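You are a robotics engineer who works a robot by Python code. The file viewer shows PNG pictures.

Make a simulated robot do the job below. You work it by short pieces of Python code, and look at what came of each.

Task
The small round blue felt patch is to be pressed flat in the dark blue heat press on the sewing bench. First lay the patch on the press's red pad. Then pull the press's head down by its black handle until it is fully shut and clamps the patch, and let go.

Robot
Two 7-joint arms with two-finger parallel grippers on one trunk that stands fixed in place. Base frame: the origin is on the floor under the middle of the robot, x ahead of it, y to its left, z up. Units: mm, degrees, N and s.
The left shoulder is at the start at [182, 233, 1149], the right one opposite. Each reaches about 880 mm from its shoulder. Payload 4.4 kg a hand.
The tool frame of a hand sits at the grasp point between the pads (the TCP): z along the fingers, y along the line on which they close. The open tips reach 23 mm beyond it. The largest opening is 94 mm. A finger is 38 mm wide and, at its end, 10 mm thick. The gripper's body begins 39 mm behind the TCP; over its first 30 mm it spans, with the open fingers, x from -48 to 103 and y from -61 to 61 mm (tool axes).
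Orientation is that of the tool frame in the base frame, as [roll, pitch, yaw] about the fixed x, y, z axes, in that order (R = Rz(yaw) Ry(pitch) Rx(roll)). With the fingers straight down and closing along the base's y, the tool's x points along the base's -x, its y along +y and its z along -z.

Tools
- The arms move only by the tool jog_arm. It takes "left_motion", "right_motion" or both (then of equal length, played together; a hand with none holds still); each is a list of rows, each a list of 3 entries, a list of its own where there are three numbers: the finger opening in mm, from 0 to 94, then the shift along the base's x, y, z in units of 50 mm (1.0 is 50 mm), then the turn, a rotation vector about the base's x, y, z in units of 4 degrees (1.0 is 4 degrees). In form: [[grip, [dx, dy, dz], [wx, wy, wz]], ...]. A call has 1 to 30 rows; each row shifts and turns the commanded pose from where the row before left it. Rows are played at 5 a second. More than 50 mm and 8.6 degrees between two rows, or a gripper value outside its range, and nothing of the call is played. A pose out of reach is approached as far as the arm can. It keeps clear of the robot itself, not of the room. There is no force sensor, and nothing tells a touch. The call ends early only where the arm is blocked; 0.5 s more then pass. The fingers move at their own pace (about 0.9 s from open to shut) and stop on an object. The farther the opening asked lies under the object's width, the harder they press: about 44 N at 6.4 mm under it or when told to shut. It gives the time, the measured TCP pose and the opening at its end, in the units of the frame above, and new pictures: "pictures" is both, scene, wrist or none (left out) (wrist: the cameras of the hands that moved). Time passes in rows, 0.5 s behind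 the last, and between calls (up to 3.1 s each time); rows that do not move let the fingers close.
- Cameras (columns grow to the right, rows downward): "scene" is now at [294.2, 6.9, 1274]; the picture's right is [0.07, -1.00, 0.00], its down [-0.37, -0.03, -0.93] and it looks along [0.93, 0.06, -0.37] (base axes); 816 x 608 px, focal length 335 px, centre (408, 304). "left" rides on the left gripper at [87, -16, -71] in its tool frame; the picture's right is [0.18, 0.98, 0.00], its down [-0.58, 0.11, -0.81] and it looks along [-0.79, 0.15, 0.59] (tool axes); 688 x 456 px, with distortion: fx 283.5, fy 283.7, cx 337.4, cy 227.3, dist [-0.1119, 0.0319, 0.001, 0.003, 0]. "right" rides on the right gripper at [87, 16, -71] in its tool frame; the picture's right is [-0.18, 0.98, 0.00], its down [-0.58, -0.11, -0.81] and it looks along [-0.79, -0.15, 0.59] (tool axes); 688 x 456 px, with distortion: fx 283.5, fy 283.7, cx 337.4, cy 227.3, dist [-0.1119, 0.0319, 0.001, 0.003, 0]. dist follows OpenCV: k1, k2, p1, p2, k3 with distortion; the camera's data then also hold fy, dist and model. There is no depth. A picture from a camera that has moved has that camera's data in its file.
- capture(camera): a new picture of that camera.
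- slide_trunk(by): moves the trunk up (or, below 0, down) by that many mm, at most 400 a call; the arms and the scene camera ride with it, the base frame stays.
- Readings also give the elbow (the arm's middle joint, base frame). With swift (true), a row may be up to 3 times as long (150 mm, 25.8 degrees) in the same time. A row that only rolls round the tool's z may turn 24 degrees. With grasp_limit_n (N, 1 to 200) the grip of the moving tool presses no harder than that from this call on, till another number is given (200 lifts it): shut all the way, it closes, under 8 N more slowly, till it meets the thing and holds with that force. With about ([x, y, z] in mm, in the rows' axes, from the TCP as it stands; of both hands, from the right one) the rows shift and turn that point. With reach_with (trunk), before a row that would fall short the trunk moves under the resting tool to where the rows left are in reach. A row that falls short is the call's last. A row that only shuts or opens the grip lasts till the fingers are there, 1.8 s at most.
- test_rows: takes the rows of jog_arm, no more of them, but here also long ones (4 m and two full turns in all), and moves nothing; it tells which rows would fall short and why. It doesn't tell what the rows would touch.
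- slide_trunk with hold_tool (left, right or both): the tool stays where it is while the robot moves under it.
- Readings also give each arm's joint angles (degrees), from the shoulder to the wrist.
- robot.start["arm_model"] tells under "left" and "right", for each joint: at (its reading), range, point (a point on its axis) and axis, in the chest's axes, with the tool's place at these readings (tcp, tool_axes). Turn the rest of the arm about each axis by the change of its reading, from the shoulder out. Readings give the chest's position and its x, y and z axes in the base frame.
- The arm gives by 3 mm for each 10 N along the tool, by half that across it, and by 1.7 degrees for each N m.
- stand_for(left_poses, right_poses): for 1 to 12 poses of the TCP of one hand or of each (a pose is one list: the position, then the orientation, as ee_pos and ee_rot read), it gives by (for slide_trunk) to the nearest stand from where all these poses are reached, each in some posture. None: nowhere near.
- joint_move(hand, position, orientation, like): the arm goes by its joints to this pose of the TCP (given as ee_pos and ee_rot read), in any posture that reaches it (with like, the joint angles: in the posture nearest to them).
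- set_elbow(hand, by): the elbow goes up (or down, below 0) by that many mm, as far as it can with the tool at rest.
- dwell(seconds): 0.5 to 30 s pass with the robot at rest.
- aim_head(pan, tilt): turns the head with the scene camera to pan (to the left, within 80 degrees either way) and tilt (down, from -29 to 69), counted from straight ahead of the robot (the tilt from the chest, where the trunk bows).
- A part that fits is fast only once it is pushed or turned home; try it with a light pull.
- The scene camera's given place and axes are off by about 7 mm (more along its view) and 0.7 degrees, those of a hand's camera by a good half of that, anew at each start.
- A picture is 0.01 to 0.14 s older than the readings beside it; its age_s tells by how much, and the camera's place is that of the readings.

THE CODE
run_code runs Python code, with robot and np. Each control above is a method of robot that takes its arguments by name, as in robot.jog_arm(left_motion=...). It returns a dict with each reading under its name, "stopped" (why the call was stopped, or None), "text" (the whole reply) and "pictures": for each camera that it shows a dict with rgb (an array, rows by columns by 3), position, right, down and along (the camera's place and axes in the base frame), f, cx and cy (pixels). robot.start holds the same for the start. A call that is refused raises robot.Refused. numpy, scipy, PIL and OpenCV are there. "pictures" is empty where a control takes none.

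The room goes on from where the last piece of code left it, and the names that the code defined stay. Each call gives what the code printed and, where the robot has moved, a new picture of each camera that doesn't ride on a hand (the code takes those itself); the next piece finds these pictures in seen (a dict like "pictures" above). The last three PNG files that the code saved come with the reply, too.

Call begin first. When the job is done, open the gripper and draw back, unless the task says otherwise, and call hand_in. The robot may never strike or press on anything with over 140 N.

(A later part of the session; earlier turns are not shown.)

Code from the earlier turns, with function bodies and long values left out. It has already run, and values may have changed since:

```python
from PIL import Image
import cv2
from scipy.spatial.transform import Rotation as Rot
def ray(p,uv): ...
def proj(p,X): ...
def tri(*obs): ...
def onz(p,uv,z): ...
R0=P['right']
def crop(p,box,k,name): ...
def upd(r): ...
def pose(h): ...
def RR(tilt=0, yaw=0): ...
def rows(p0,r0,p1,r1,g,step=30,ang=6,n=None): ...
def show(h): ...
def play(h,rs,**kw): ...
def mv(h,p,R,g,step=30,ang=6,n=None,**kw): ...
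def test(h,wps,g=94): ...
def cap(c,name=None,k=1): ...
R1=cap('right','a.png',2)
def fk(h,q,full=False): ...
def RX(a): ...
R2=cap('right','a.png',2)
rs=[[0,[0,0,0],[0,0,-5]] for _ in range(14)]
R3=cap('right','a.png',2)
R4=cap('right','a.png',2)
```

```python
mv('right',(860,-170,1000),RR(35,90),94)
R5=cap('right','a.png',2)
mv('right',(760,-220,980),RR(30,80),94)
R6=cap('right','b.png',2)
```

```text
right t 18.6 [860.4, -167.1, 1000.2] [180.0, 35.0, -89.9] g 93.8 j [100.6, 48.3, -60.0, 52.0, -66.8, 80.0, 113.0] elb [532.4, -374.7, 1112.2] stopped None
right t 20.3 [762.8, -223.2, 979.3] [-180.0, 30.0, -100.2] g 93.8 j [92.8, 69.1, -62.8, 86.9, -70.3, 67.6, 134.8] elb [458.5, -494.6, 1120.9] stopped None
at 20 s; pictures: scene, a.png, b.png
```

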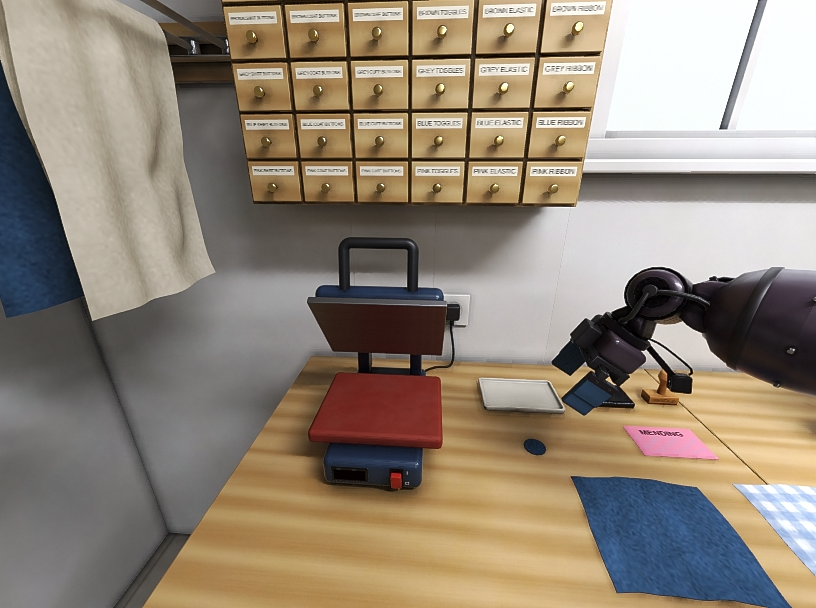

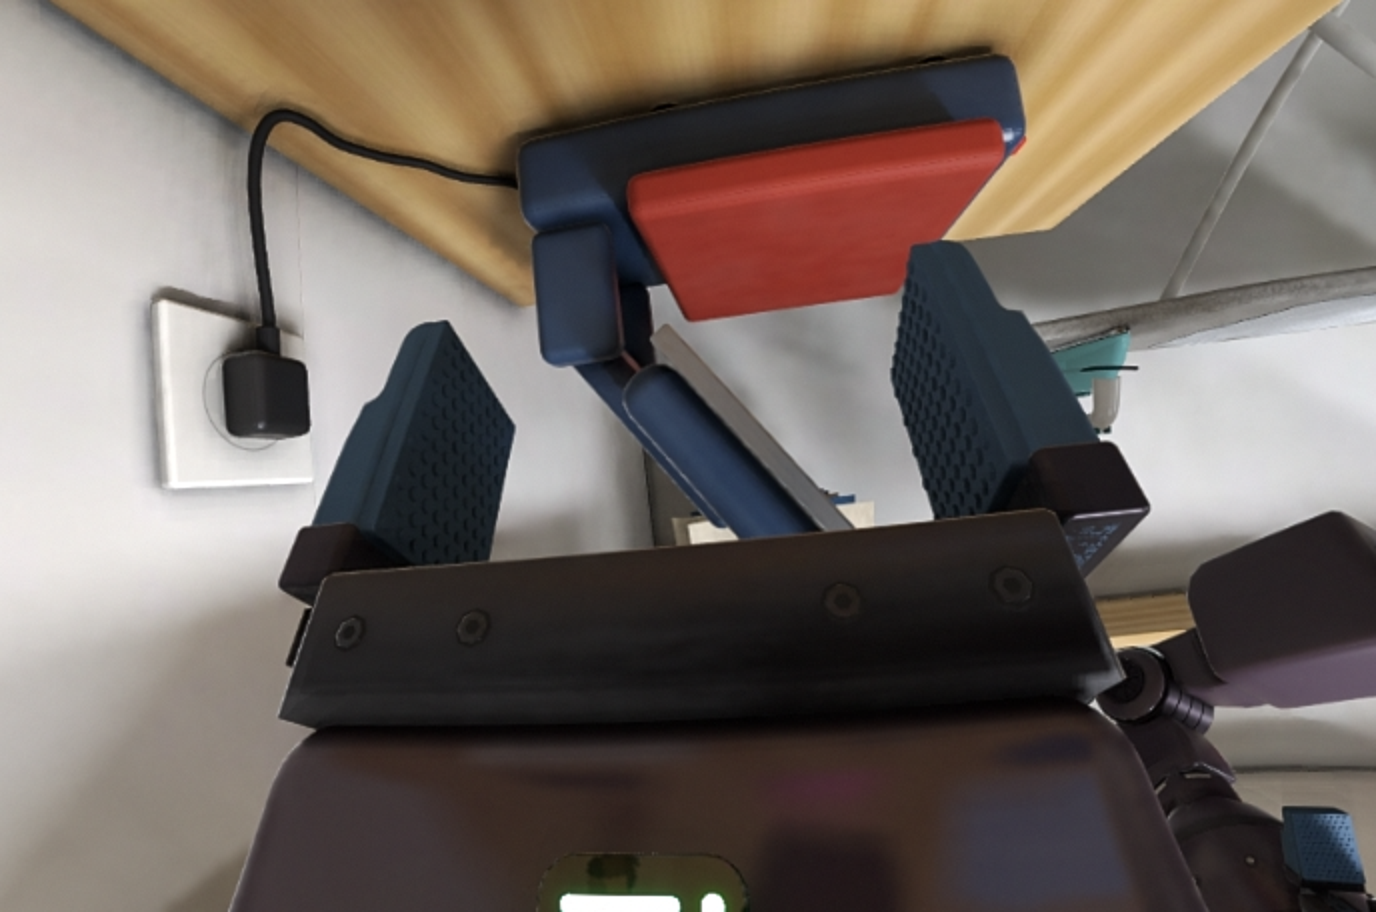

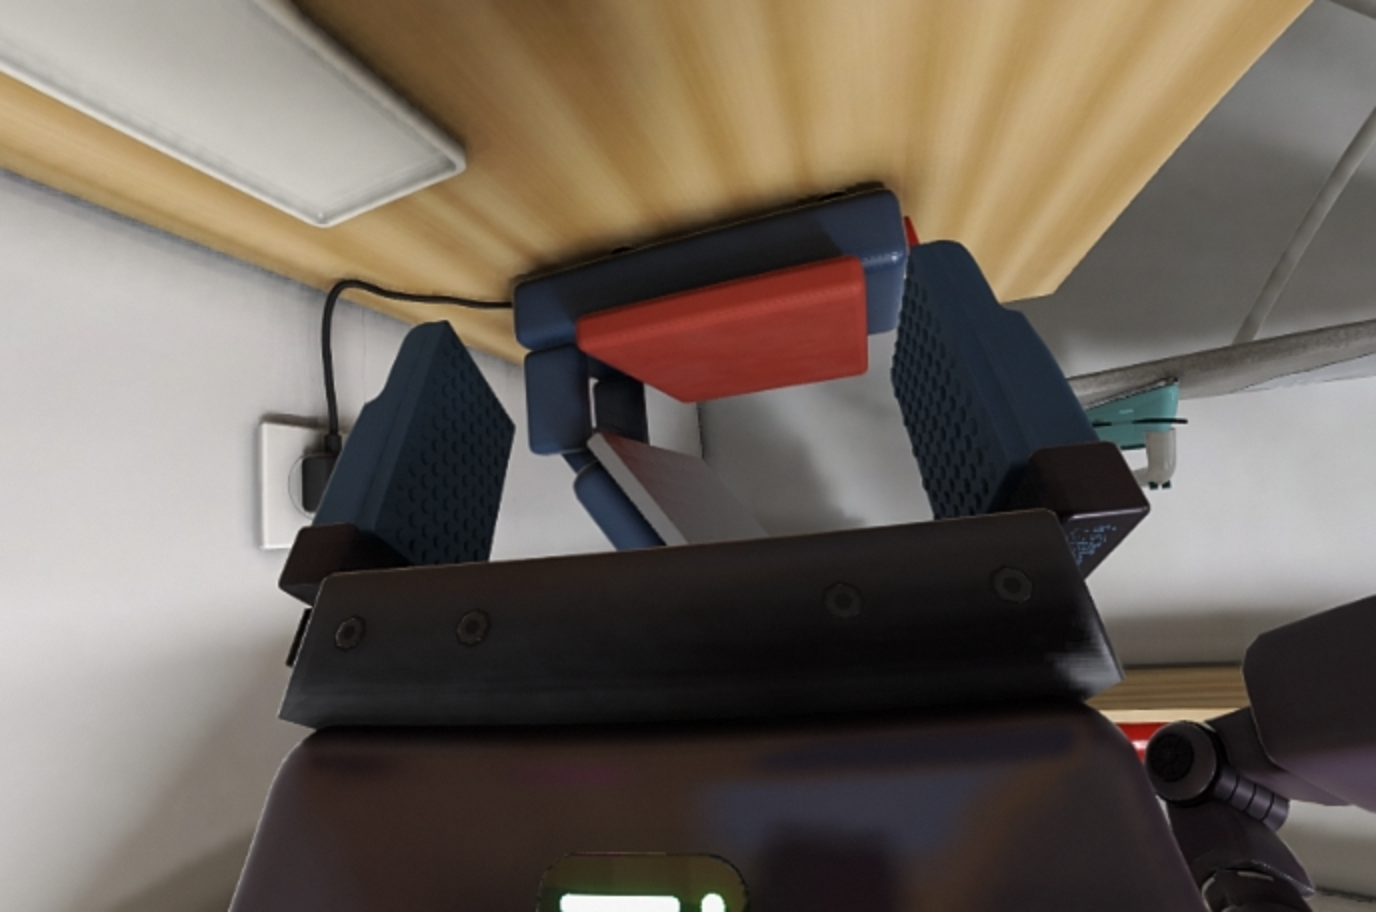

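```python
def patch_px(p,guess,rad=60):
    uv=proj(p,guess);im=p['rgb'].astype(float)
    b=im[...,2]-im[...,0]
    m=(b>0).astype(np.uint8)
    n,lab,st,cen=cv2.connectedComponentsWithStats(m)
    i=1+np.argmin(np.linalg.norm(cen[1:]-uv,axis=1)+1e3*(st[1:,4]<30))
    return cen[i],st[i],lab==i
V=[]
for pos,yaw,tl in [((800,-220,900),90,0),((800,-210,900),135,0),((810,-200,900),180,0),((810,-200,900),225,0),((800,-190,900),270,0),((790,-190,900),315,0),((780,-200,900),360,0)]:
    mv('right',pos,RR(tl,yaw),94,ang=8)
    p=cap('right');V.append(p);print(patch_px(p,(800,-195,795))[:2])
Image.fromarray(np.vstack([np.hstack([V[0]['rgb'],V[2]['rgb']]),np.hstack([V[4]['rgb'],V[6]['rgb']])])).save('a.png')
```

```text
right t 22.3 [797.3, -220.0, 899.5] [-180.0, -0.2, -90.0] g 93.8 j [100.3, 55.2, -77.0, 73.3, -89.6, 81.3, 130.3] elb [516.6, -415.6, 1114.7] stopped None
(array([343.8, 123.4]), array([ 316,   99,   57,   49, 2174], dtype=int32))
right t 24.0 [800.0, -207.4, 900.9] [-180.0, -0.2, -45.1] g 93.8 j [100.5, 53.8, -76.4, 72.5, -90.1, 81.9, 86.1] elb [522.1, -409.1, 1114.0] stopped None
(array([329.1, 103.7]), array([ 300,   77,   59,   55, 2543], dtype=int32))
right t 25.6 [809.8, -200.2, 900.1] [180.0, 0.3, 0.2] g 93.8 j [100.8, 51.4, -76.0, 68.8, -90.0, 82.7, 39.3] elb [527.9, -394.3, 1108.9] stopped None
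(array([332.6, 104. ]), array([ 303,   77,   60,   55, 2575], dtype=int32))
right t 27.9 [809.8, -199.8, 900.1] [-179.9, -0.2, 44.8] g 93.8 j [101.1, 51.4, -76.9, 68.8, -89.5, 81.8, -5.2] elb [525.2, -395.4, 1111.3] stopped None
(array([322.7,  97.9]), array([ 292,   70,   62,   57, 2713], dtype=int32))
right t 29.9 [799.5, -191.2, 901.1] [179.9, -0.1, 90.1] g 93.8 j [100.7, 52.1, -76.4, 72.1, -90.2, 81.9, -47.9] elb [523.4, -398.1, 1112.4] stopped None
(array([339. ,  93.1]), array([ 309,   65,   62,   58, 2795], dtype=int32))
right t 31.6 [789.7, -188.9, 898.5] [-179.9, 0.3, 134.9] g 93.8 j [100.2, 53.0, -76.2, 75.0, -91.0, 82.0, -90.8] elb [520.1, -402.6, 1109.4] stopped None
(array([346.5, 102.2]), array([ 317,   75,   61,   56, 2628], dtype=int32))
right t 33.3 [780.8, -202.2, 901.7] [-179.9, 0.0, 180.0] g 93.8 j [100.3, 55.7, -77.0, 77.9, -89.9, 81.3, -135.6] elb [517.2, -418.2, 1114.8] stopped None
(array([354.2, 110.4]), array([ 325,   84,   59,   53, 2402], dtype=int32))
at 33 s; pictures: scene, a.png
```

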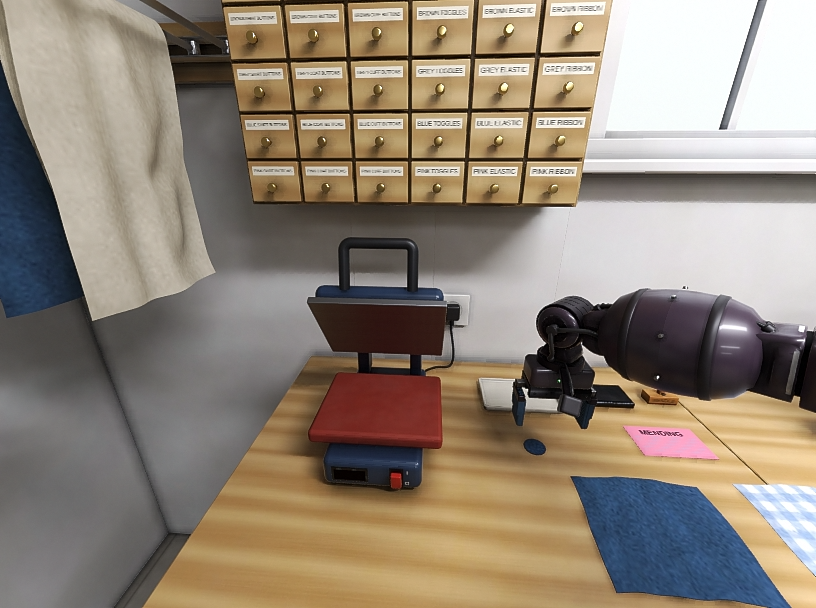

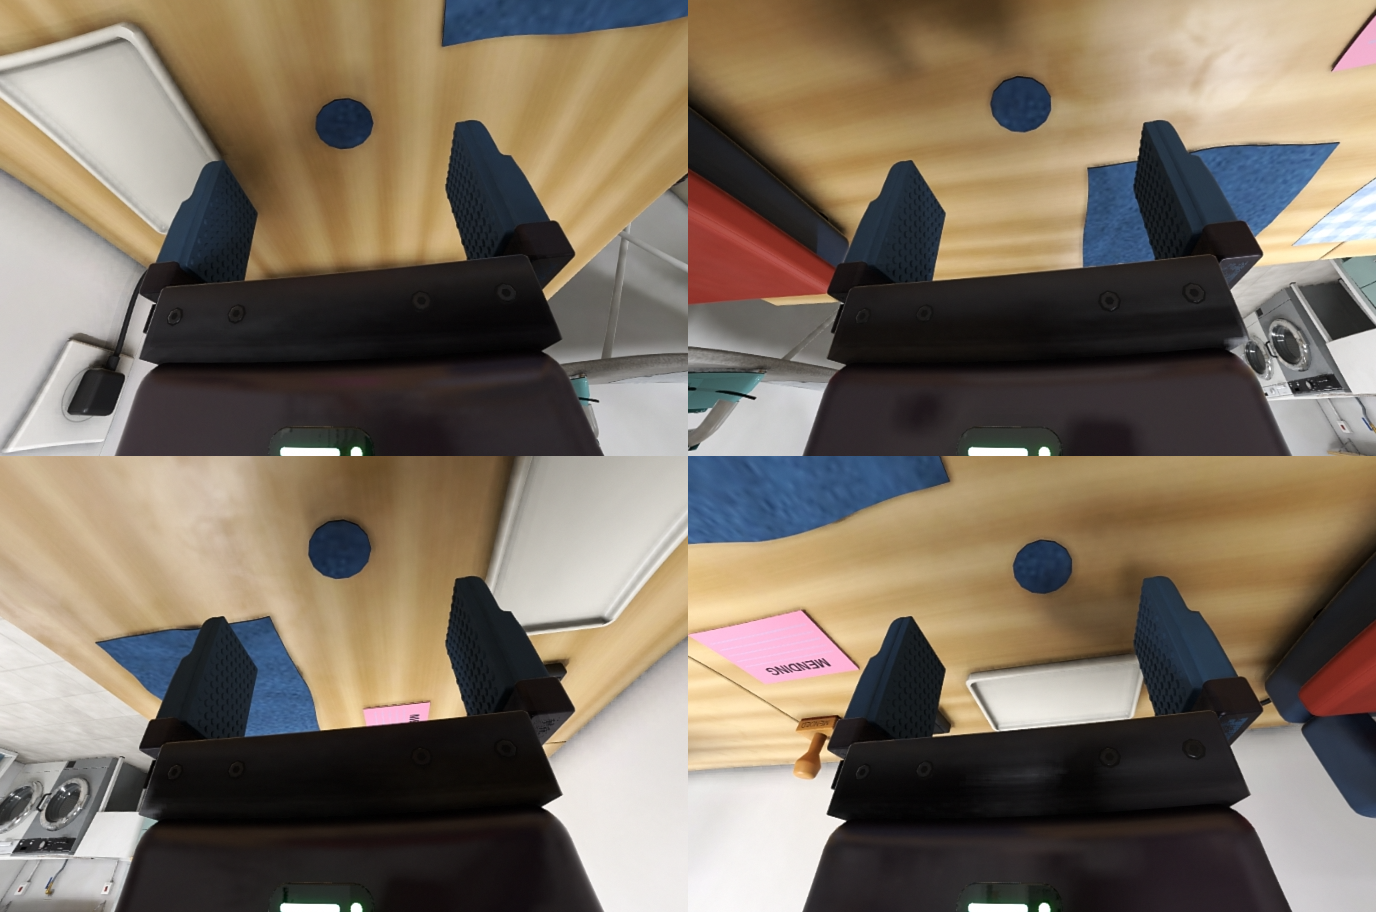

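```python
for pos,R in [((760,-200,900),RR(-25,0)),((700,-200,900),RR(25,0)),((760,-250,900),RX(30)*RR(0,-20)),((780,-170,930),RX(-25)*RR(0,0))]:
    mv('right',pos,R,94,ang=7)
    p=cap('right');V.append(p);print(proj(p,(800,-195,795)),patch_px(p,(800,-195,795))[:2])
Image.fromarray(np.vstack([np.hstack([V[7]['rgb'],V[8]['rgb']]),np.hstack([V[9]['rgb'],V[10]['rgb']])])).save('a.png')
```

```text
right t 34.6 [759.7, -199.0, 901.2] [179.7, -25.2, -179.9] g 93.8 j [100.8, 48.2, -77.0, 62.4, -74.9, 101.3, -143.6] elb [534.0, -376.1, 1101.3] stopped None
[361.3 200. ] (array([361.9, 201.5]), array([ 337,  179,   50,   46, 1837], dtype=int32))
right t 36.6 [698.3, -199.5, 897.3] [-179.9, 25.0, 180.0] g 93.8 j [94.9, 68.9, -78.5, 112.0, -119.8, 67.9, -107.1] elb [460.6, -492.3, 1122.8] stopped None
[353.5 122.6] (array([354.9, 126.3]), array([332, 114,  47,  26, 968], dtype=int32))
right t 38.8 [760.1, -249.7, 900.1] [151.4, -9.8, 162.5] g 93.8 j [87.0, 66.7, -65.4, 80.5, -67.1, 66.9, -134.0] elb [459.1, -494.4, 1089.1] stopped None
[355.9 122.8] (array([361.3, 123. ]), array([ 339,   97,   45,   53, 1838], dtype=int32))
right t 41.2 [780.3, -171.4, 930.3] [-154.8, -0.1, 179.9] g 93.8 j [110.9, 45.9, -89.2, 74.1, -97.7, 96.6, -127.8] elb [546.9, -346.3, 1153.8] stopped None
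[388.8  84.9] (array([389.3,  86.4]), array([ 364,   61,   52,   51, 2075], dtype=int32))
at 41 s; pictures: scene, a.png
```

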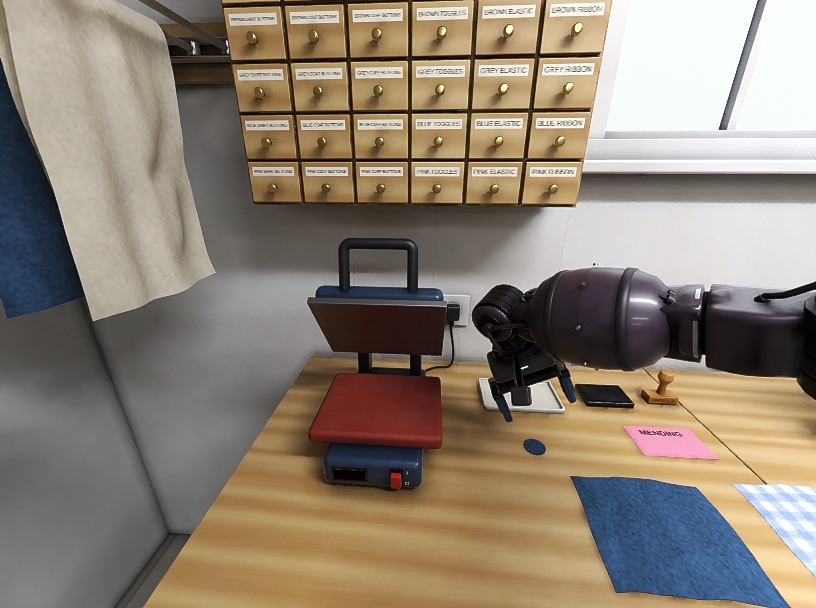

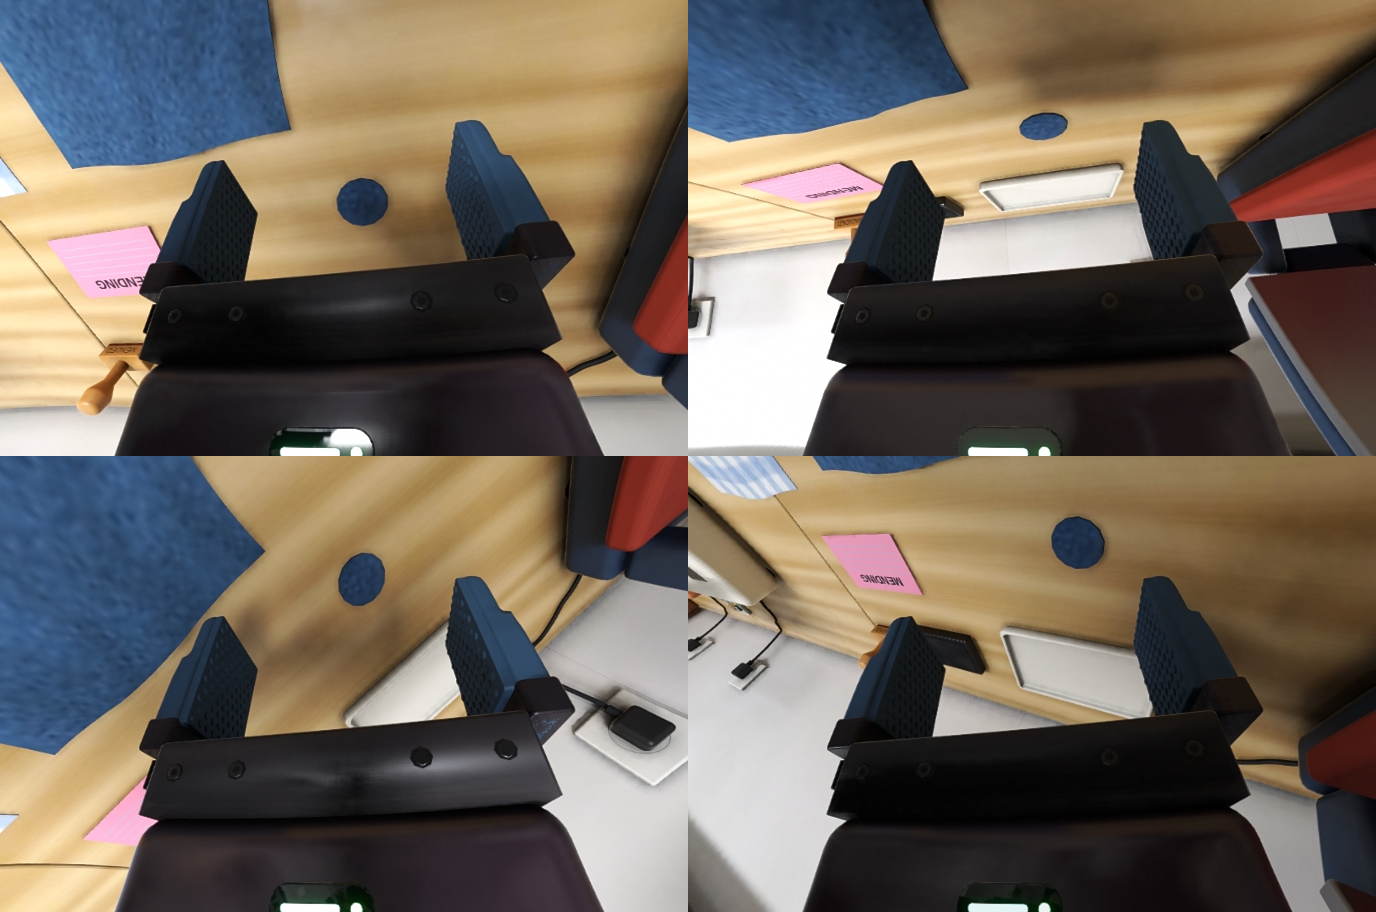

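```python
from scipy.optimize import least_squares
def corr(p,c):
    q=dict(p);M=np.array([p['right'],p['down'],p['along']],float).T
    U,_,Vt=np.linalg.svd(M);M=U@Vt
    q['position']=p['position']+M@c[:3];M2=M@Rot.from_rotvec(np.radians(c[3:6])).as_matrix()
    q['right'],q['down'],q['along']=M2.T;return q
def projn(p,X):
    d=np.atleast_2d(X)-p['position'];c=np.stack([d@p['right'],d@p['down'],d@p['along']],1)
    x=c[:,0]/c[:,2];y=c[:,1]/c[:,2]
    if 'dist' in p:
        k1,k2,p1,p2,k3=p['dist'];r2=x*x+y*y;k=1+k1*r2+k2*r2*r2
        x,y=x*k+2*p1*x*y+p2*(r2+2*x*x),y*k+p1*(r2+2*y*y)+2*p2*x*y
    return np.stack([p['cx']+p['f']*x,p['cy']+p.get('fy',p['f'])*y],1)
th=np.linspace(0,2*np.pi,48,endpoint=False)
def disc(p,X,r):
    uv=projn(p,X+r*np.stack([np.cos(th),np.sin(th),0*th],1));x,y=uv.T;x2,y2=np.roll(x,-1),np.roll(y,-1);cr=x*y2-x2*y;A=cr.sum()/2
    return np.array([((x+x2)*cr).sum()/(6*A),((y+y2)*cr).sum()/(6*A),np.sqrt(abs(A)/np.pi)])
ALL=V+[R0,R1,R3]
OB=[]
for p in ALL:
    c,st,m=patch_px(p,(800,-195,795));OB.append([c[0],c[1],np.sqrt(st[4]/np.pi)])
OB=np.array(OB)
def res(x):
    out=[]
    for p,o in zip(ALL,OB): out+=list((disc(corr(p,x[:6]),x[6:9],x[9])+[0,0,x[10]]-o)/0.5)
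    return np.r_[out,x[:3]/3,x[3:6]/0.4,x[10]/0.5]
f=least_squares(res,np.r_[np.zeros(6),800,-195,795,20,0])
np.set_printoptions(precision=2)
print(f.x);print(np.sqrt(np.diag(np.linalg.inv(f.jac.T@f.jac))));print(f.fun[:-7].reshape(-1,3)*.5)
CR=f.x[:6];PX=f.x[6:9]
```

```text
[  -0.8    -0.79    1.53   -0.04    0.19   -0.14  798.91 -194.41  801.     19.47   -0.1 ]
[0.39 0.52 0.93 0.1  0.13 0.19 0.12 0.12 0.51 0.32 0.36]
[[-0.07  1.02  0.12]
 [-0.79 -0.4  -0.01]
 [ 1.01 -0.14  0.13]
 [-0.27  0.4  -0.07]
 [ 0.91 -0.27 -0.19]
 [ 0.27 -0.53 -0.07]
 [ 0.44  0.09 -0.09]
 [ 0.46 -0.08 -0.01]
 [ 0.29  1.05 -0.25]
 [-1.75 -0.53  0.13]
 [-0.75 -0.37 -0.03]
 [ 0.15 -0.2   0.21]
 [-0.59 -0.49  0.02]
 [ 0.76  0.47  0.2 ]]
at 41 s; pictures: none, as the robot has not moved
```

```python
r0,r1,r2,r3,r4,r5,r6=[corr(p,CR) for p in (R0,R1,R2,R3,R4,R5,R6)]
def h(u,v): return ((u-.5)/2,(v-.5)/2)
def ony(p,uv,y):
    o,d=ray(p,uv);return o+d*(y-o[1])/d[1]
print('plate BR low',tri((r4,h(597,114)),(r5,h(667,324)),(r6,h(599,432)),(r2,h(1010,303)),(r1,h(1194,477))))
print('plate BR up',tri((r4,h(584,126)),(r5,h(651,340)),(r6,h(587,443)),(r2,h(999,318)),(r1,h(1190,497))))
print('plate FR low',tri((r4,h(807,334)),(r0,(290+631/5-.4,50+650/5-.4))))
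print('plate FR up',tri((r4,h(794,346)),(r0,(290+637/5-.4,50+674/5-.4)),(r2,h(1368,557))))
print('pad BL',tri((r4,h(650,164)),(r5,h(688,321)),(r6,h(688,402)),(r2,h(1175,288))))
print('pad FL',tri((r4,h(827,134)),(r6,h(867,374)),(r0,(290+1033/5,50+175/5))))
print('table corner',tri((r4,h(497,176)),(r5,h(523,306))),tri((r4,h(982,89)),(r5,h(1052,229)),(r6,h(1055,293)),(r3,h(1099,492))))
print('post back top',tri((r4,h(507,172)),(r5,h(545,362)),(r6,h(530,452))))
# orthographic side rectification
def ortho(p,y,name,xr=(660,1040),zr=(780,1220),k=3):
    xs=np.arange(xr[0],xr[1],1/k);zs=np.arange(zr[1],zr[0],-1/k);X,Z=np.meshgrid(xs,zs)
    uv=projn(p,np.stack([X.ravel(),np.full(X.size,y),Z.ravel()],1)).astype(np.float32)
    im=cv2.remap(p['rgb'],uv[:,0].reshape(X.shape),uv[:,1].reshape(X.shape),cv2.INTER_CUBIC)
    im=(255*(im/255.)**0.65).astype(np.uint8)
    for x in range(int(np.ceil(xr[0]/20)*20),xr[1],20):
        u=int((x-xr[0])*k);cv2.line(im,(u,0),(u,8),(255,255,0));cv2.putText(im,str(x),(u-14,22),0,.4,(255,0,255))
        for z in range(int(np.ceil(zr[0]/20)*20),zr[1],20): cv2.circle(im,(u,int((zr[1]-z)*k)),1,(0,255,0),-1)
    for z in range(int(np.ceil(zr[0]/20)*20),zr[1],20): cv2.putText(im,str(z),(2,int((zr[1]-z)*k)+4),0,.4,(255,0,255))
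    Image.fromarray(im).save(name)
ortho(r4,-15,'a.png');ortho(r5,-15,'b.png')
```

```text
plate BR low (array([881.79, -14.93, 938.9 ]), [array([-0.4, -4.2]), array([-1. ,  1.6]), array([1., 0.]), array([0.7, 2.3]), array([0.5, 0. ])])
plate BR up (array([890.11, -15.41, 944.61]), [array([-0.4, -4.2]), array([-1. ,  0.6]), array([ 1.2, -0.1]), array([1., 3.]), array([0.2, 0.5])])
plate FR low (array([ 776.93,  -18.45, 1086.26]), [array([ 0.8, -1.1]), array([0.2, 0.7])])
plate FR up (array([ 785.42,  -16.49, 1089.89]), [array([-0.2, -2.7]), array([0.1, 0.1]), array([2. , 4.5])])
pad BL (array([887.45, 197.91, 883.09]), [array([-3.6, -3.1]), array([2.3, 1.1]), array([0.4, 0.2]), array([2.4, 1.4])])
pad FL (array([715.46, 196.74, 884.64]), [array([ 0.3, -2.8]), array([1.5, 0.7]), array([0.8, 1.8])])
table corner (array([1143.05,  458.85,  754.83]), [array([-0.4,  0. ]), array([ 0.4, -0. ])]) (array([507.55, 343.15, 793.7 ]), [array([ 1.3, -3.6]), array([-1. ,  1.1]), array([-0.8,  0.4]), array([1. , 1.7])])
post back top (array([964.83,  39.72, 937.26]), [array([-2.3, -3.1]), array([-1.1,  2.3]), array([2.9, 0.7])])
at 41 s; pictures: a.png, b.png
```

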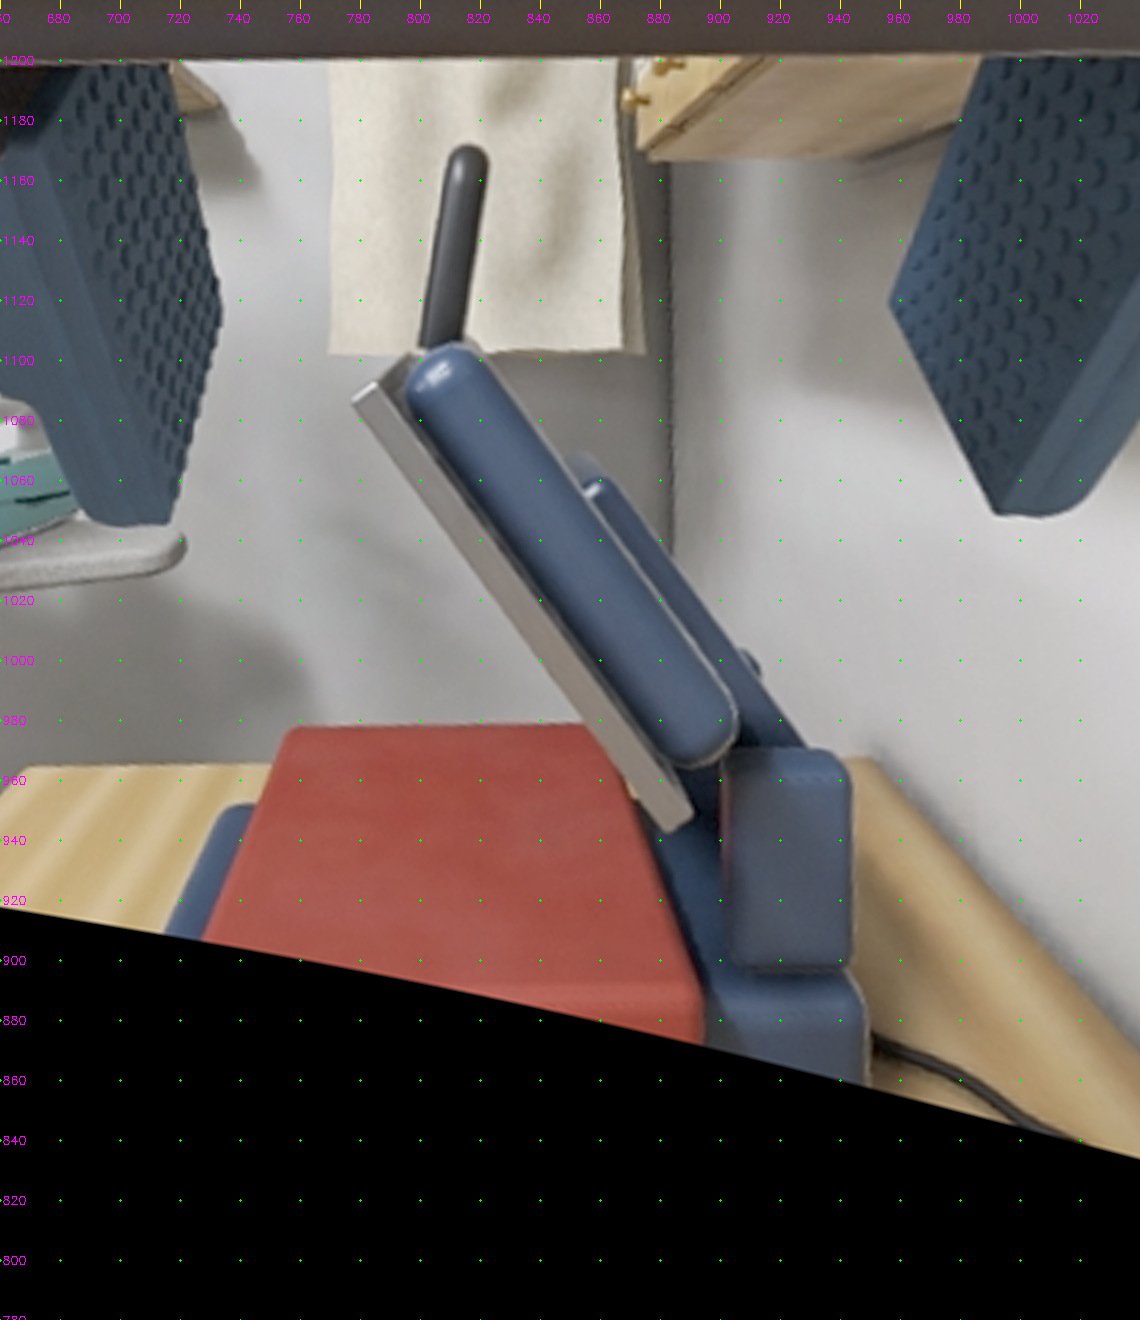

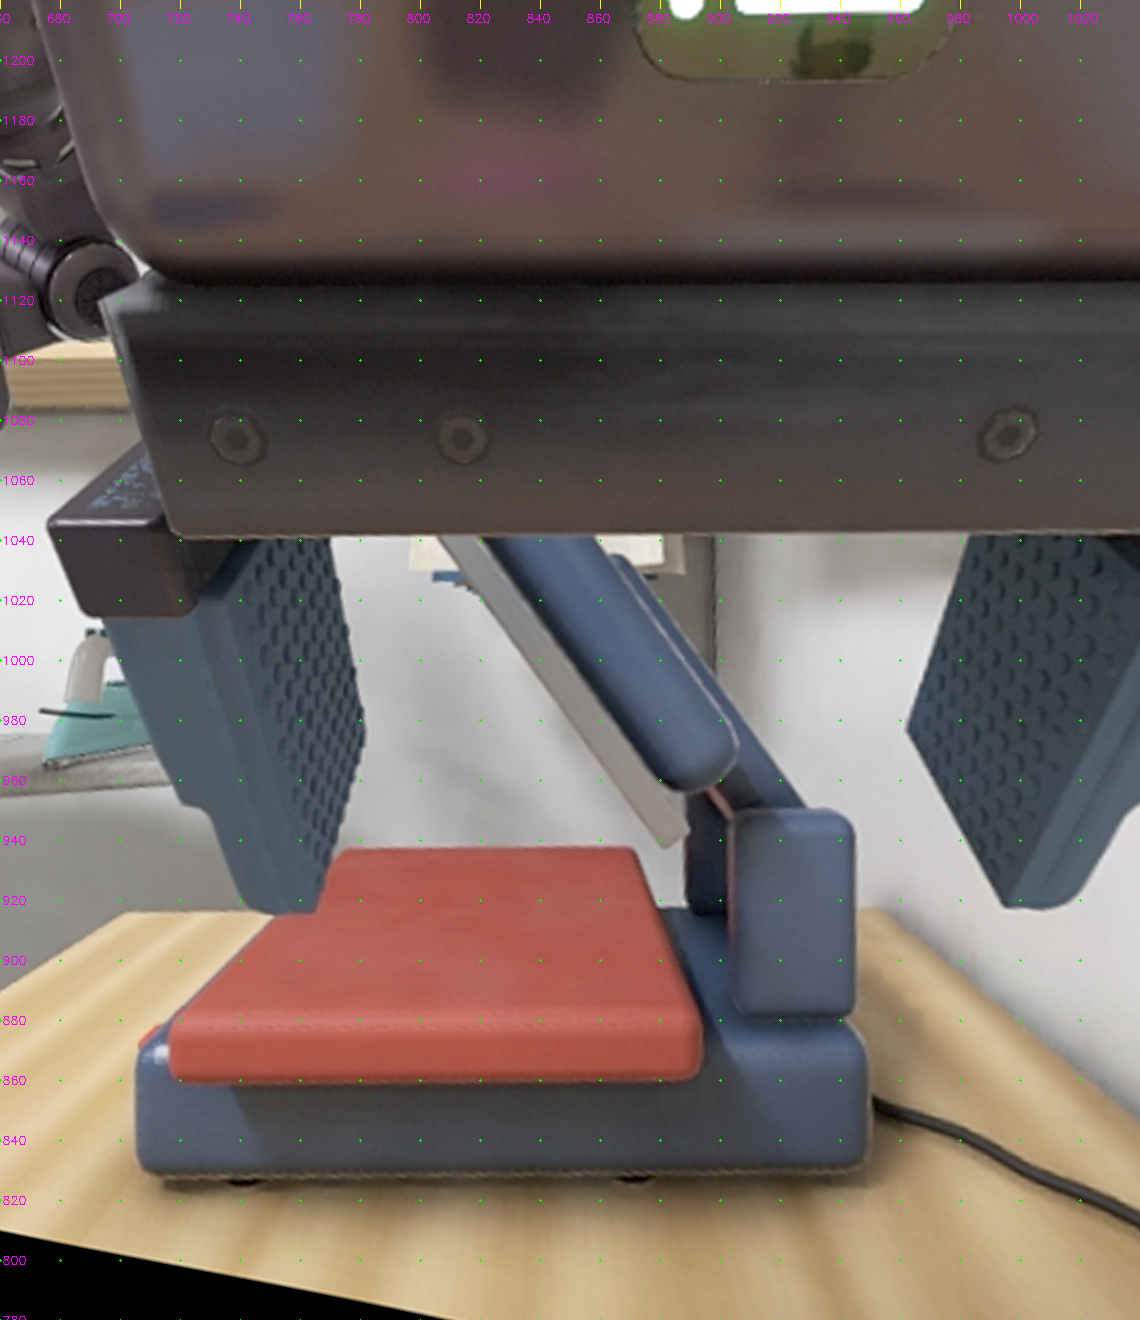

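```python
def settle(h,t=0.6):
    upd(robot.dwell(seconds=t));show(h)
settle('right')
mv('right',(799,-194.4,880),RR(0),56);settle('right')
mv('right',(799,-194.4,835),RR(0),56,step=12);settle('right')
p=cap('right','a.png',2);q=corr(p,CR)
c,st,m=patch_px(p,PX);print(c,disc(q,PX,19.4),np.sqrt(st[4]/np.pi))
```

```text
right t 41.8 [780.2, -171.6, 930.2] [-154.9, -0.1, 179.9] g 93.8 j [110.9, 45.9, -89.1, 74.2, -97.7, 96.5, -127.7] elb [546.9, -346.3, 1153.8] stopped None
right t 43.4 [800.3, -192.4, 879.2] [-179.9, 0.3, -180.0] g 56.3 j [100.6, 51.5, -79.5, 71.3, -89.7, 78.6, -138.1] elb [526.4, -395.2, 1109.0] stopped None
right t 44.0 [800.3, -192.6, 878.9] [-179.8, 0.3, -180.0] g 56.3 j [100.6, 51.5, -79.6, 71.3, -89.7, 78.6, -138.0] elb [526.6, -396.9, 1106.4] stopped None
right t 45.2 [800.9, -194.8, 834.8] [179.5, -0.1, 179.9] g 56.3 j [97.3, 49.6, -80.1, 68.6, -90.7, 75.4, -139.6] elb [524.9, -387.9, 1085.3] stopped None
right t 45.8 [800.8, -194.8, 834.8] [179.5, -0.1, -180.0] g 56.3 j [97.3, 49.6, -80.1, 68.6, -90.7, 75.5, -139.6] elb [524.9, -387.9, 1085.3] stopped None
[340.1  153.39] [340.75 149.34  37.13] 37.026486192907726
at 46 s; pictures: scene, a.png
```

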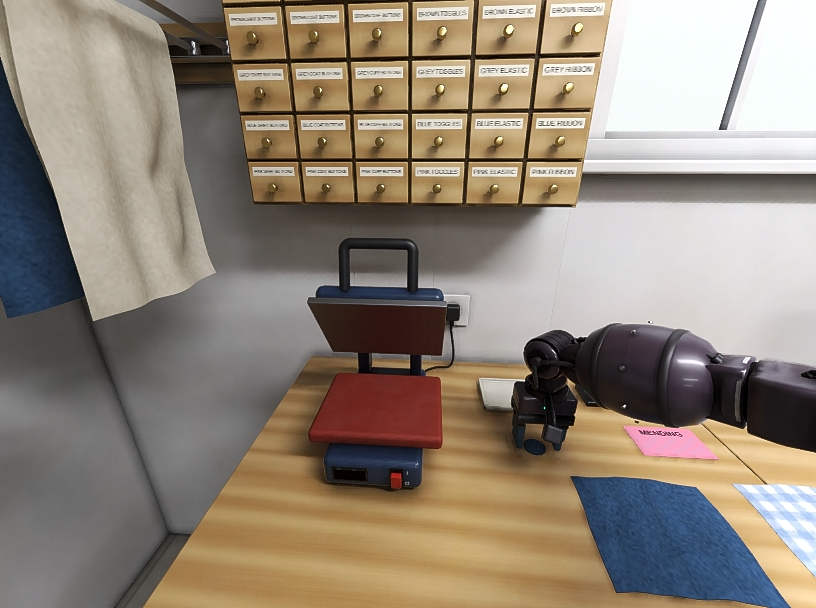

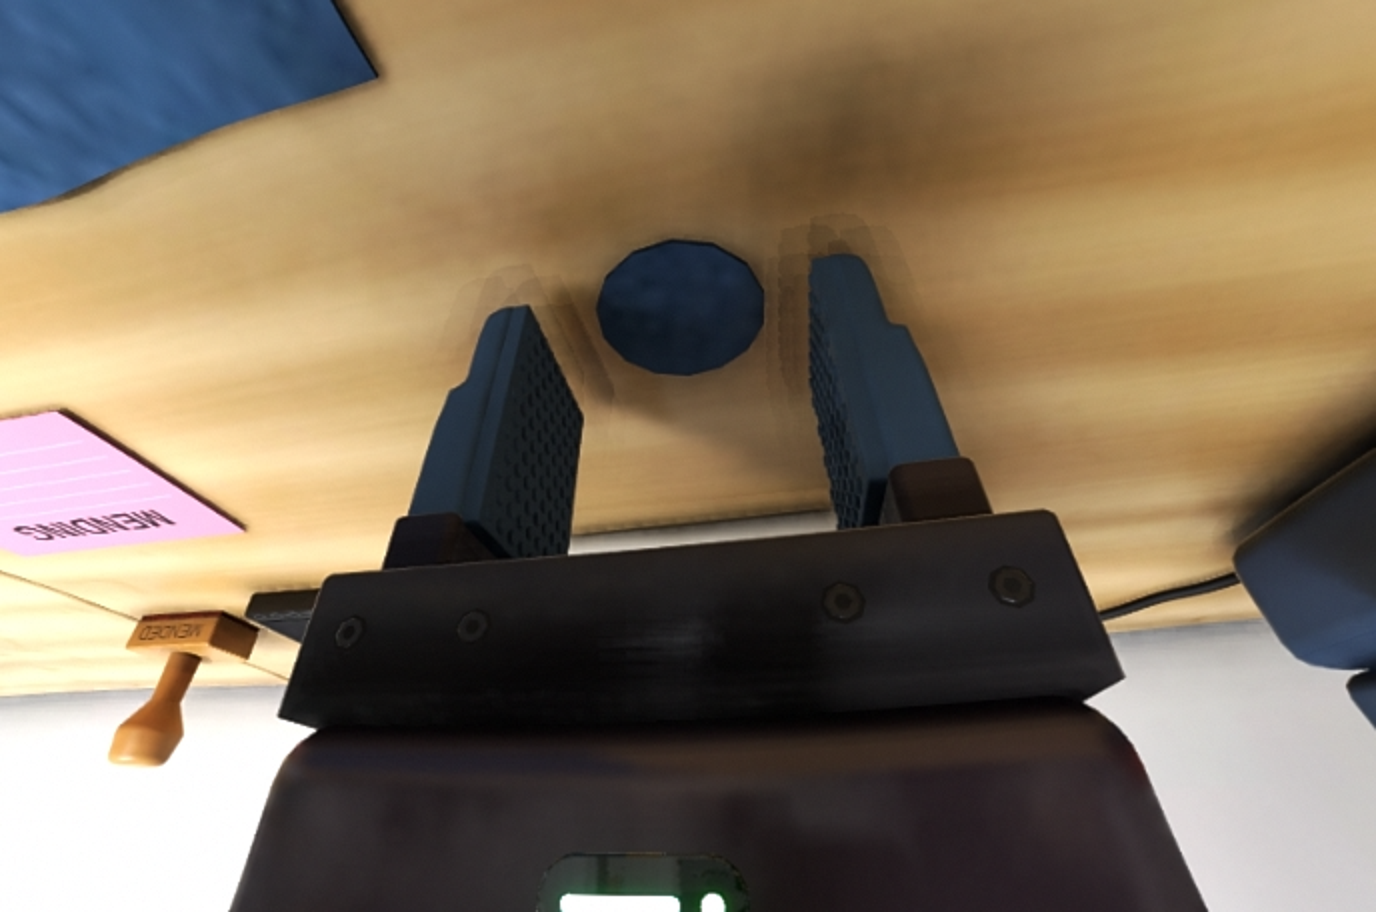

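```python
def step(h,d,g,w=(0,0,0),n=1,**kw):
    rs=[[float(g),(np.array(d)/50/n).tolist(),(np.array(w)/4/n).tolist()] for _ in range(n)]
    return play(h,rs,**kw)
def look():
    p=cap('right');q=corr(p,CR);im=p['rgb'].astype(float)
    c,st,m=patch_px(p,PX);print('   px',c,st[4],'pred',disc(q,PX,19.4));return p
mv('right',(799,-194.4,830),RR(0),56,n=2);look()
for i in range(4):
    step('right',(0,0,-2),56);p=look()
Image.fromarray(p['rgb']).resize((1376,912),Image.BICUBIC).save('a.png')
```

```text
right t 46.9 [797.2, -194.8, 830.6] [-179.8, -0.1, 180.0] g 56.3 j [97.1, 49.5, -80.5, 68.9, -91.3, 75.3, -139.1] elb [523.3, -389.8, 1080.6] stopped None
   px [342.13 162.5 ] 4264 pred [339.64 161.88  36.61]
right t 47.5 [797.2, -196.2, 830.7] [-179.8, -0.1, -179.9] g 56.3 j [97.0, 49.4, -80.5, 68.9, -91.3, 75.2, -139.1] elb [523.3, -389.8, 1080.6] stopped None
   px [341.94 163.46] 4287 pred [338.4  168.53  36.27]
right t 47.9 [797.8, -194.3, 827.0] [-179.8, -0.1, -179.9] g 56.3 j [96.9, 49.4, -80.5, 68.8, -91.3, 75.1, -139.1] elb [526.0, -389.6, 1079.6] stopped None
   px [342.11 165.08] 4317 pred [342.38 166.23  37.13]
right t 48.4 [797.0, -195.5, 825.4] [-179.8, -0.1, 180.0] g 56.3 j [96.7, 49.2, -80.5, 68.5, -91.4, 74.9, -139.2] elb [523.8, -386.8, 1079.1] stopped None
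   px [342.54 169.38] 4393 pred [340.65 172.25  36.73]
right t 48.9 [798.5, -195.2, 824.5] [-179.8, -0.1, -179.9] g 56.3 j [96.6, 49.0, -80.6, 68.1, -91.5, 74.8, -139.5] elb [525.8, -389.3, 1080.8] stopped None
   px [342.01 171.16] 4539 pred [341.49 171.74  38.03]
at 49 s; pictures: scene, a.png
```

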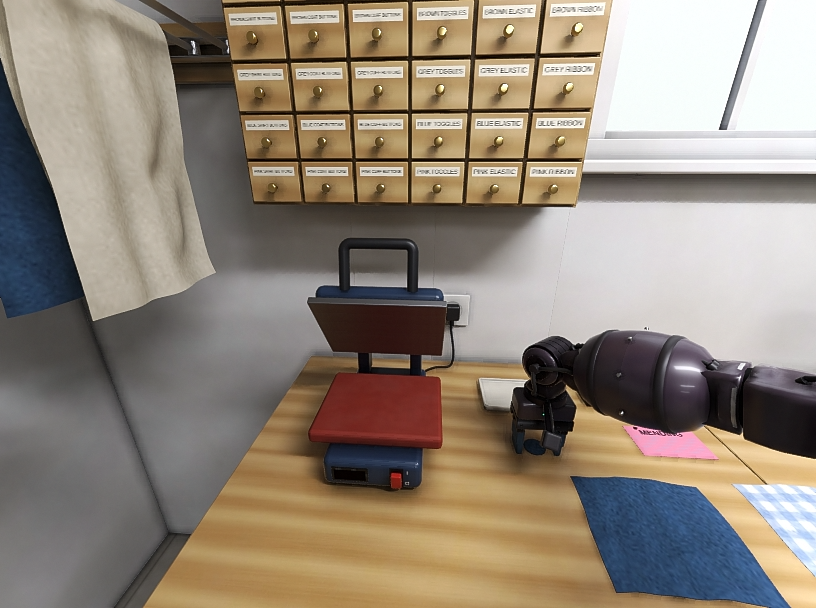

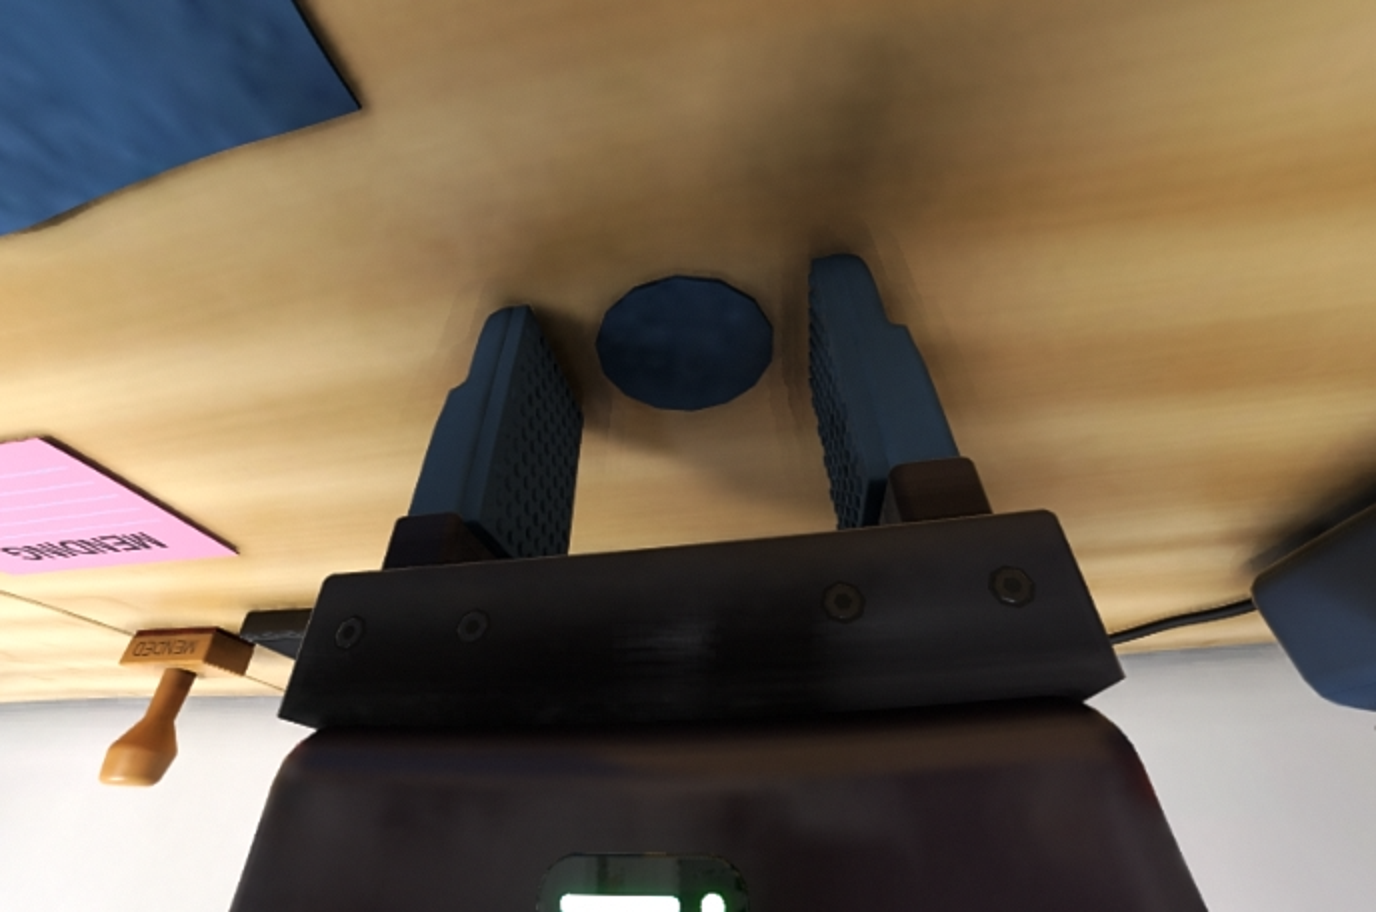

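```python
settle('right');look()
for i in range(2):
    step('right',(0,0,-1.5),56);settle('right');p=look()
Image.fromarray(p['rgb']).resize((1376,912),Image.BICUBIC).save('a.png')
```

```text
right t 49.5 [798.5, -195.2, 824.8] [-179.8, -0.1, -179.9] g 56.3 j [96.6, 49.0, -80.6, 68.1, -91.5, 74.8, -139.5] elb [525.8, -389.3, 1080.8] stopped None
   px [341.92 170.76] 4525 pred [341.49 171.26  37.98]
right t 49.8 [798.1, -194.3, 823.2] [-179.8, 0.0, 180.0] g 55.9 j [96.6, 49.0, -80.6, 68.3, -91.6, 74.7, -139.2] elb [525.8, -389.3, 1080.8] stopped None
right t 50.4 [798.1, -194.3, 823.1] [-179.9, 0.0, 180.0] g 55.9 j [96.5, 49.0, -80.5, 68.3, -91.6, 74.6, -139.3] elb [525.8, -389.3, 1080.8] stopped None
   px [340.31 173.58] 4451 pred [337.08 173.92  37.43]
right t 50.8 [798.0, -194.3, 823.1] [-179.9, 0.0, 180.0] g 55.9 j [96.5, 49.0, -80.5, 68.3, -91.6, 74.5, -139.2] elb [525.8, -389.3, 1080.8] stopped None
right t 51.4 [798.0, -194.4, 823.1] [-179.9, 0.0, 180.0] g 56.0 j [96.5, 49.0, -80.5, 68.3, -91.6, 74.6, -139.2] elb [525.8, -389.3, 1080.8] stopped None
   px [340.35 173.66] 4452 pred [337.19 174.03  37.4 ]
at 51 s; pictures: scene, a.png
```

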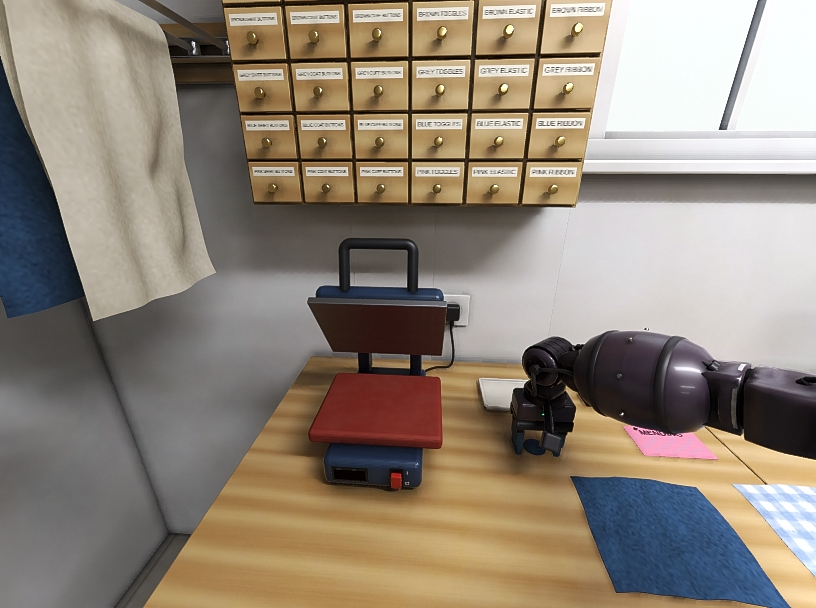

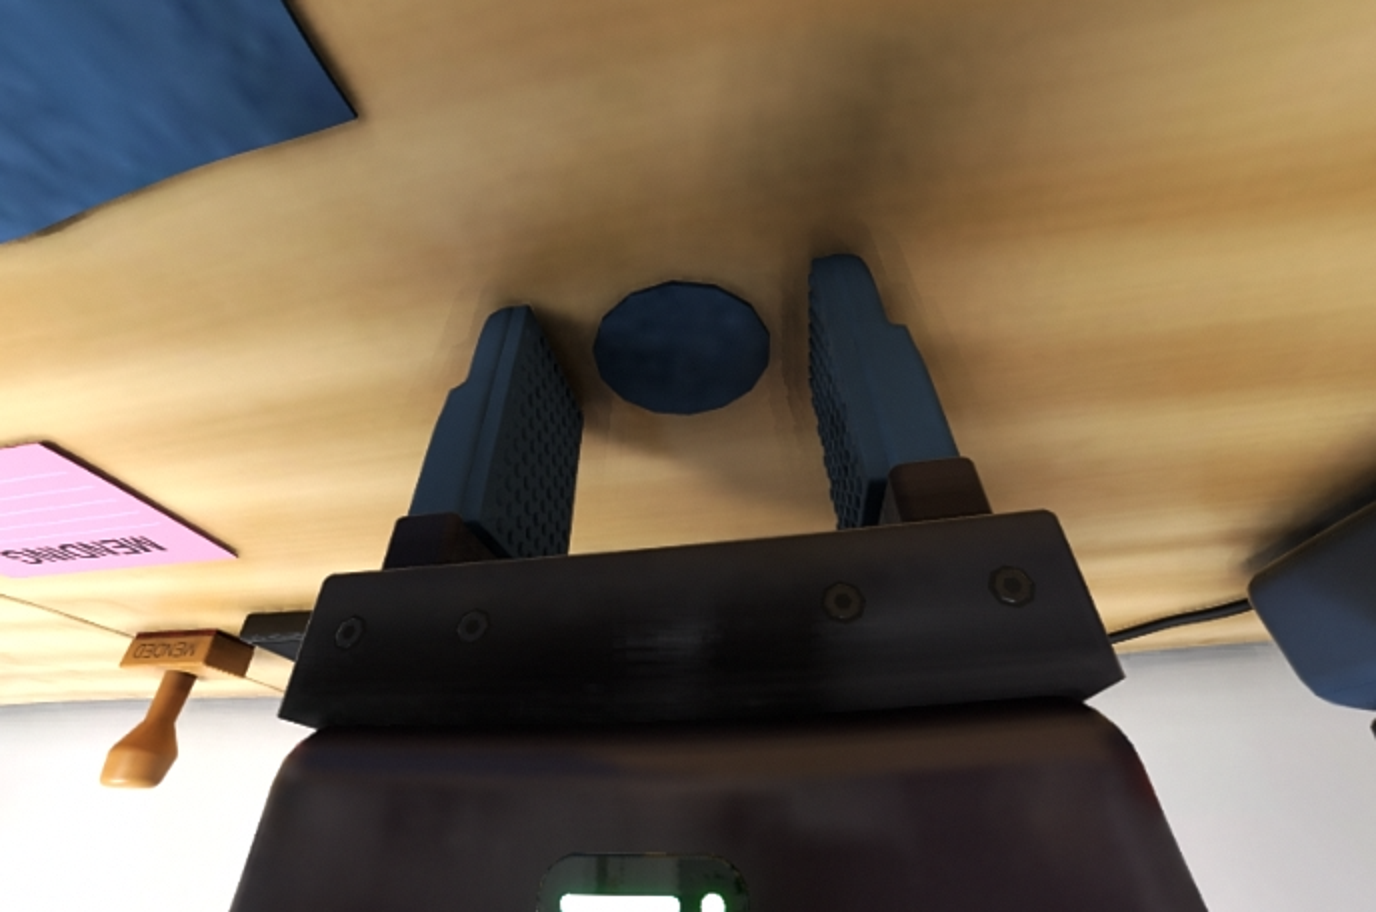

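```python
step('right',(0,0,1.2),56)
play('right',[[g,[0,0,0],[0,0,0]] for g in (50,45,40,36,32,28)]);settle('right')
p=cap('right');crop(p,(240,90,450,280),5,'a.png')
```

```text
right t 51.9 [798.0, -194.3, 823.1] [-179.9, 0.0, 180.0] g 55.9 j [96.5, 48.9, -80.5, 68.2, -91.6, 74.6, -139.2] elb [525.6, -389.3, 1078.8] stopped None
right t 54.3 [798.3, -193.7, 823.6] [-179.9, 0.0, 179.9] g 38.1 j [96.5, 48.8, -80.5, 68.3, -91.6, 74.6, -139.0] elb [524.0, -389.3, 1072.2] stopped None
right t 54.9 [798.3, -193.7, 823.6] [-179.9, 0.0, 179.9] g 38.1 j [96.5, 48.8, -80.5, 68.3, -91.6, 74.6, -139.0] elb [524.0, -389.3, 1072.2] stopped None
at 55 s; pictures: scene, a.png
```

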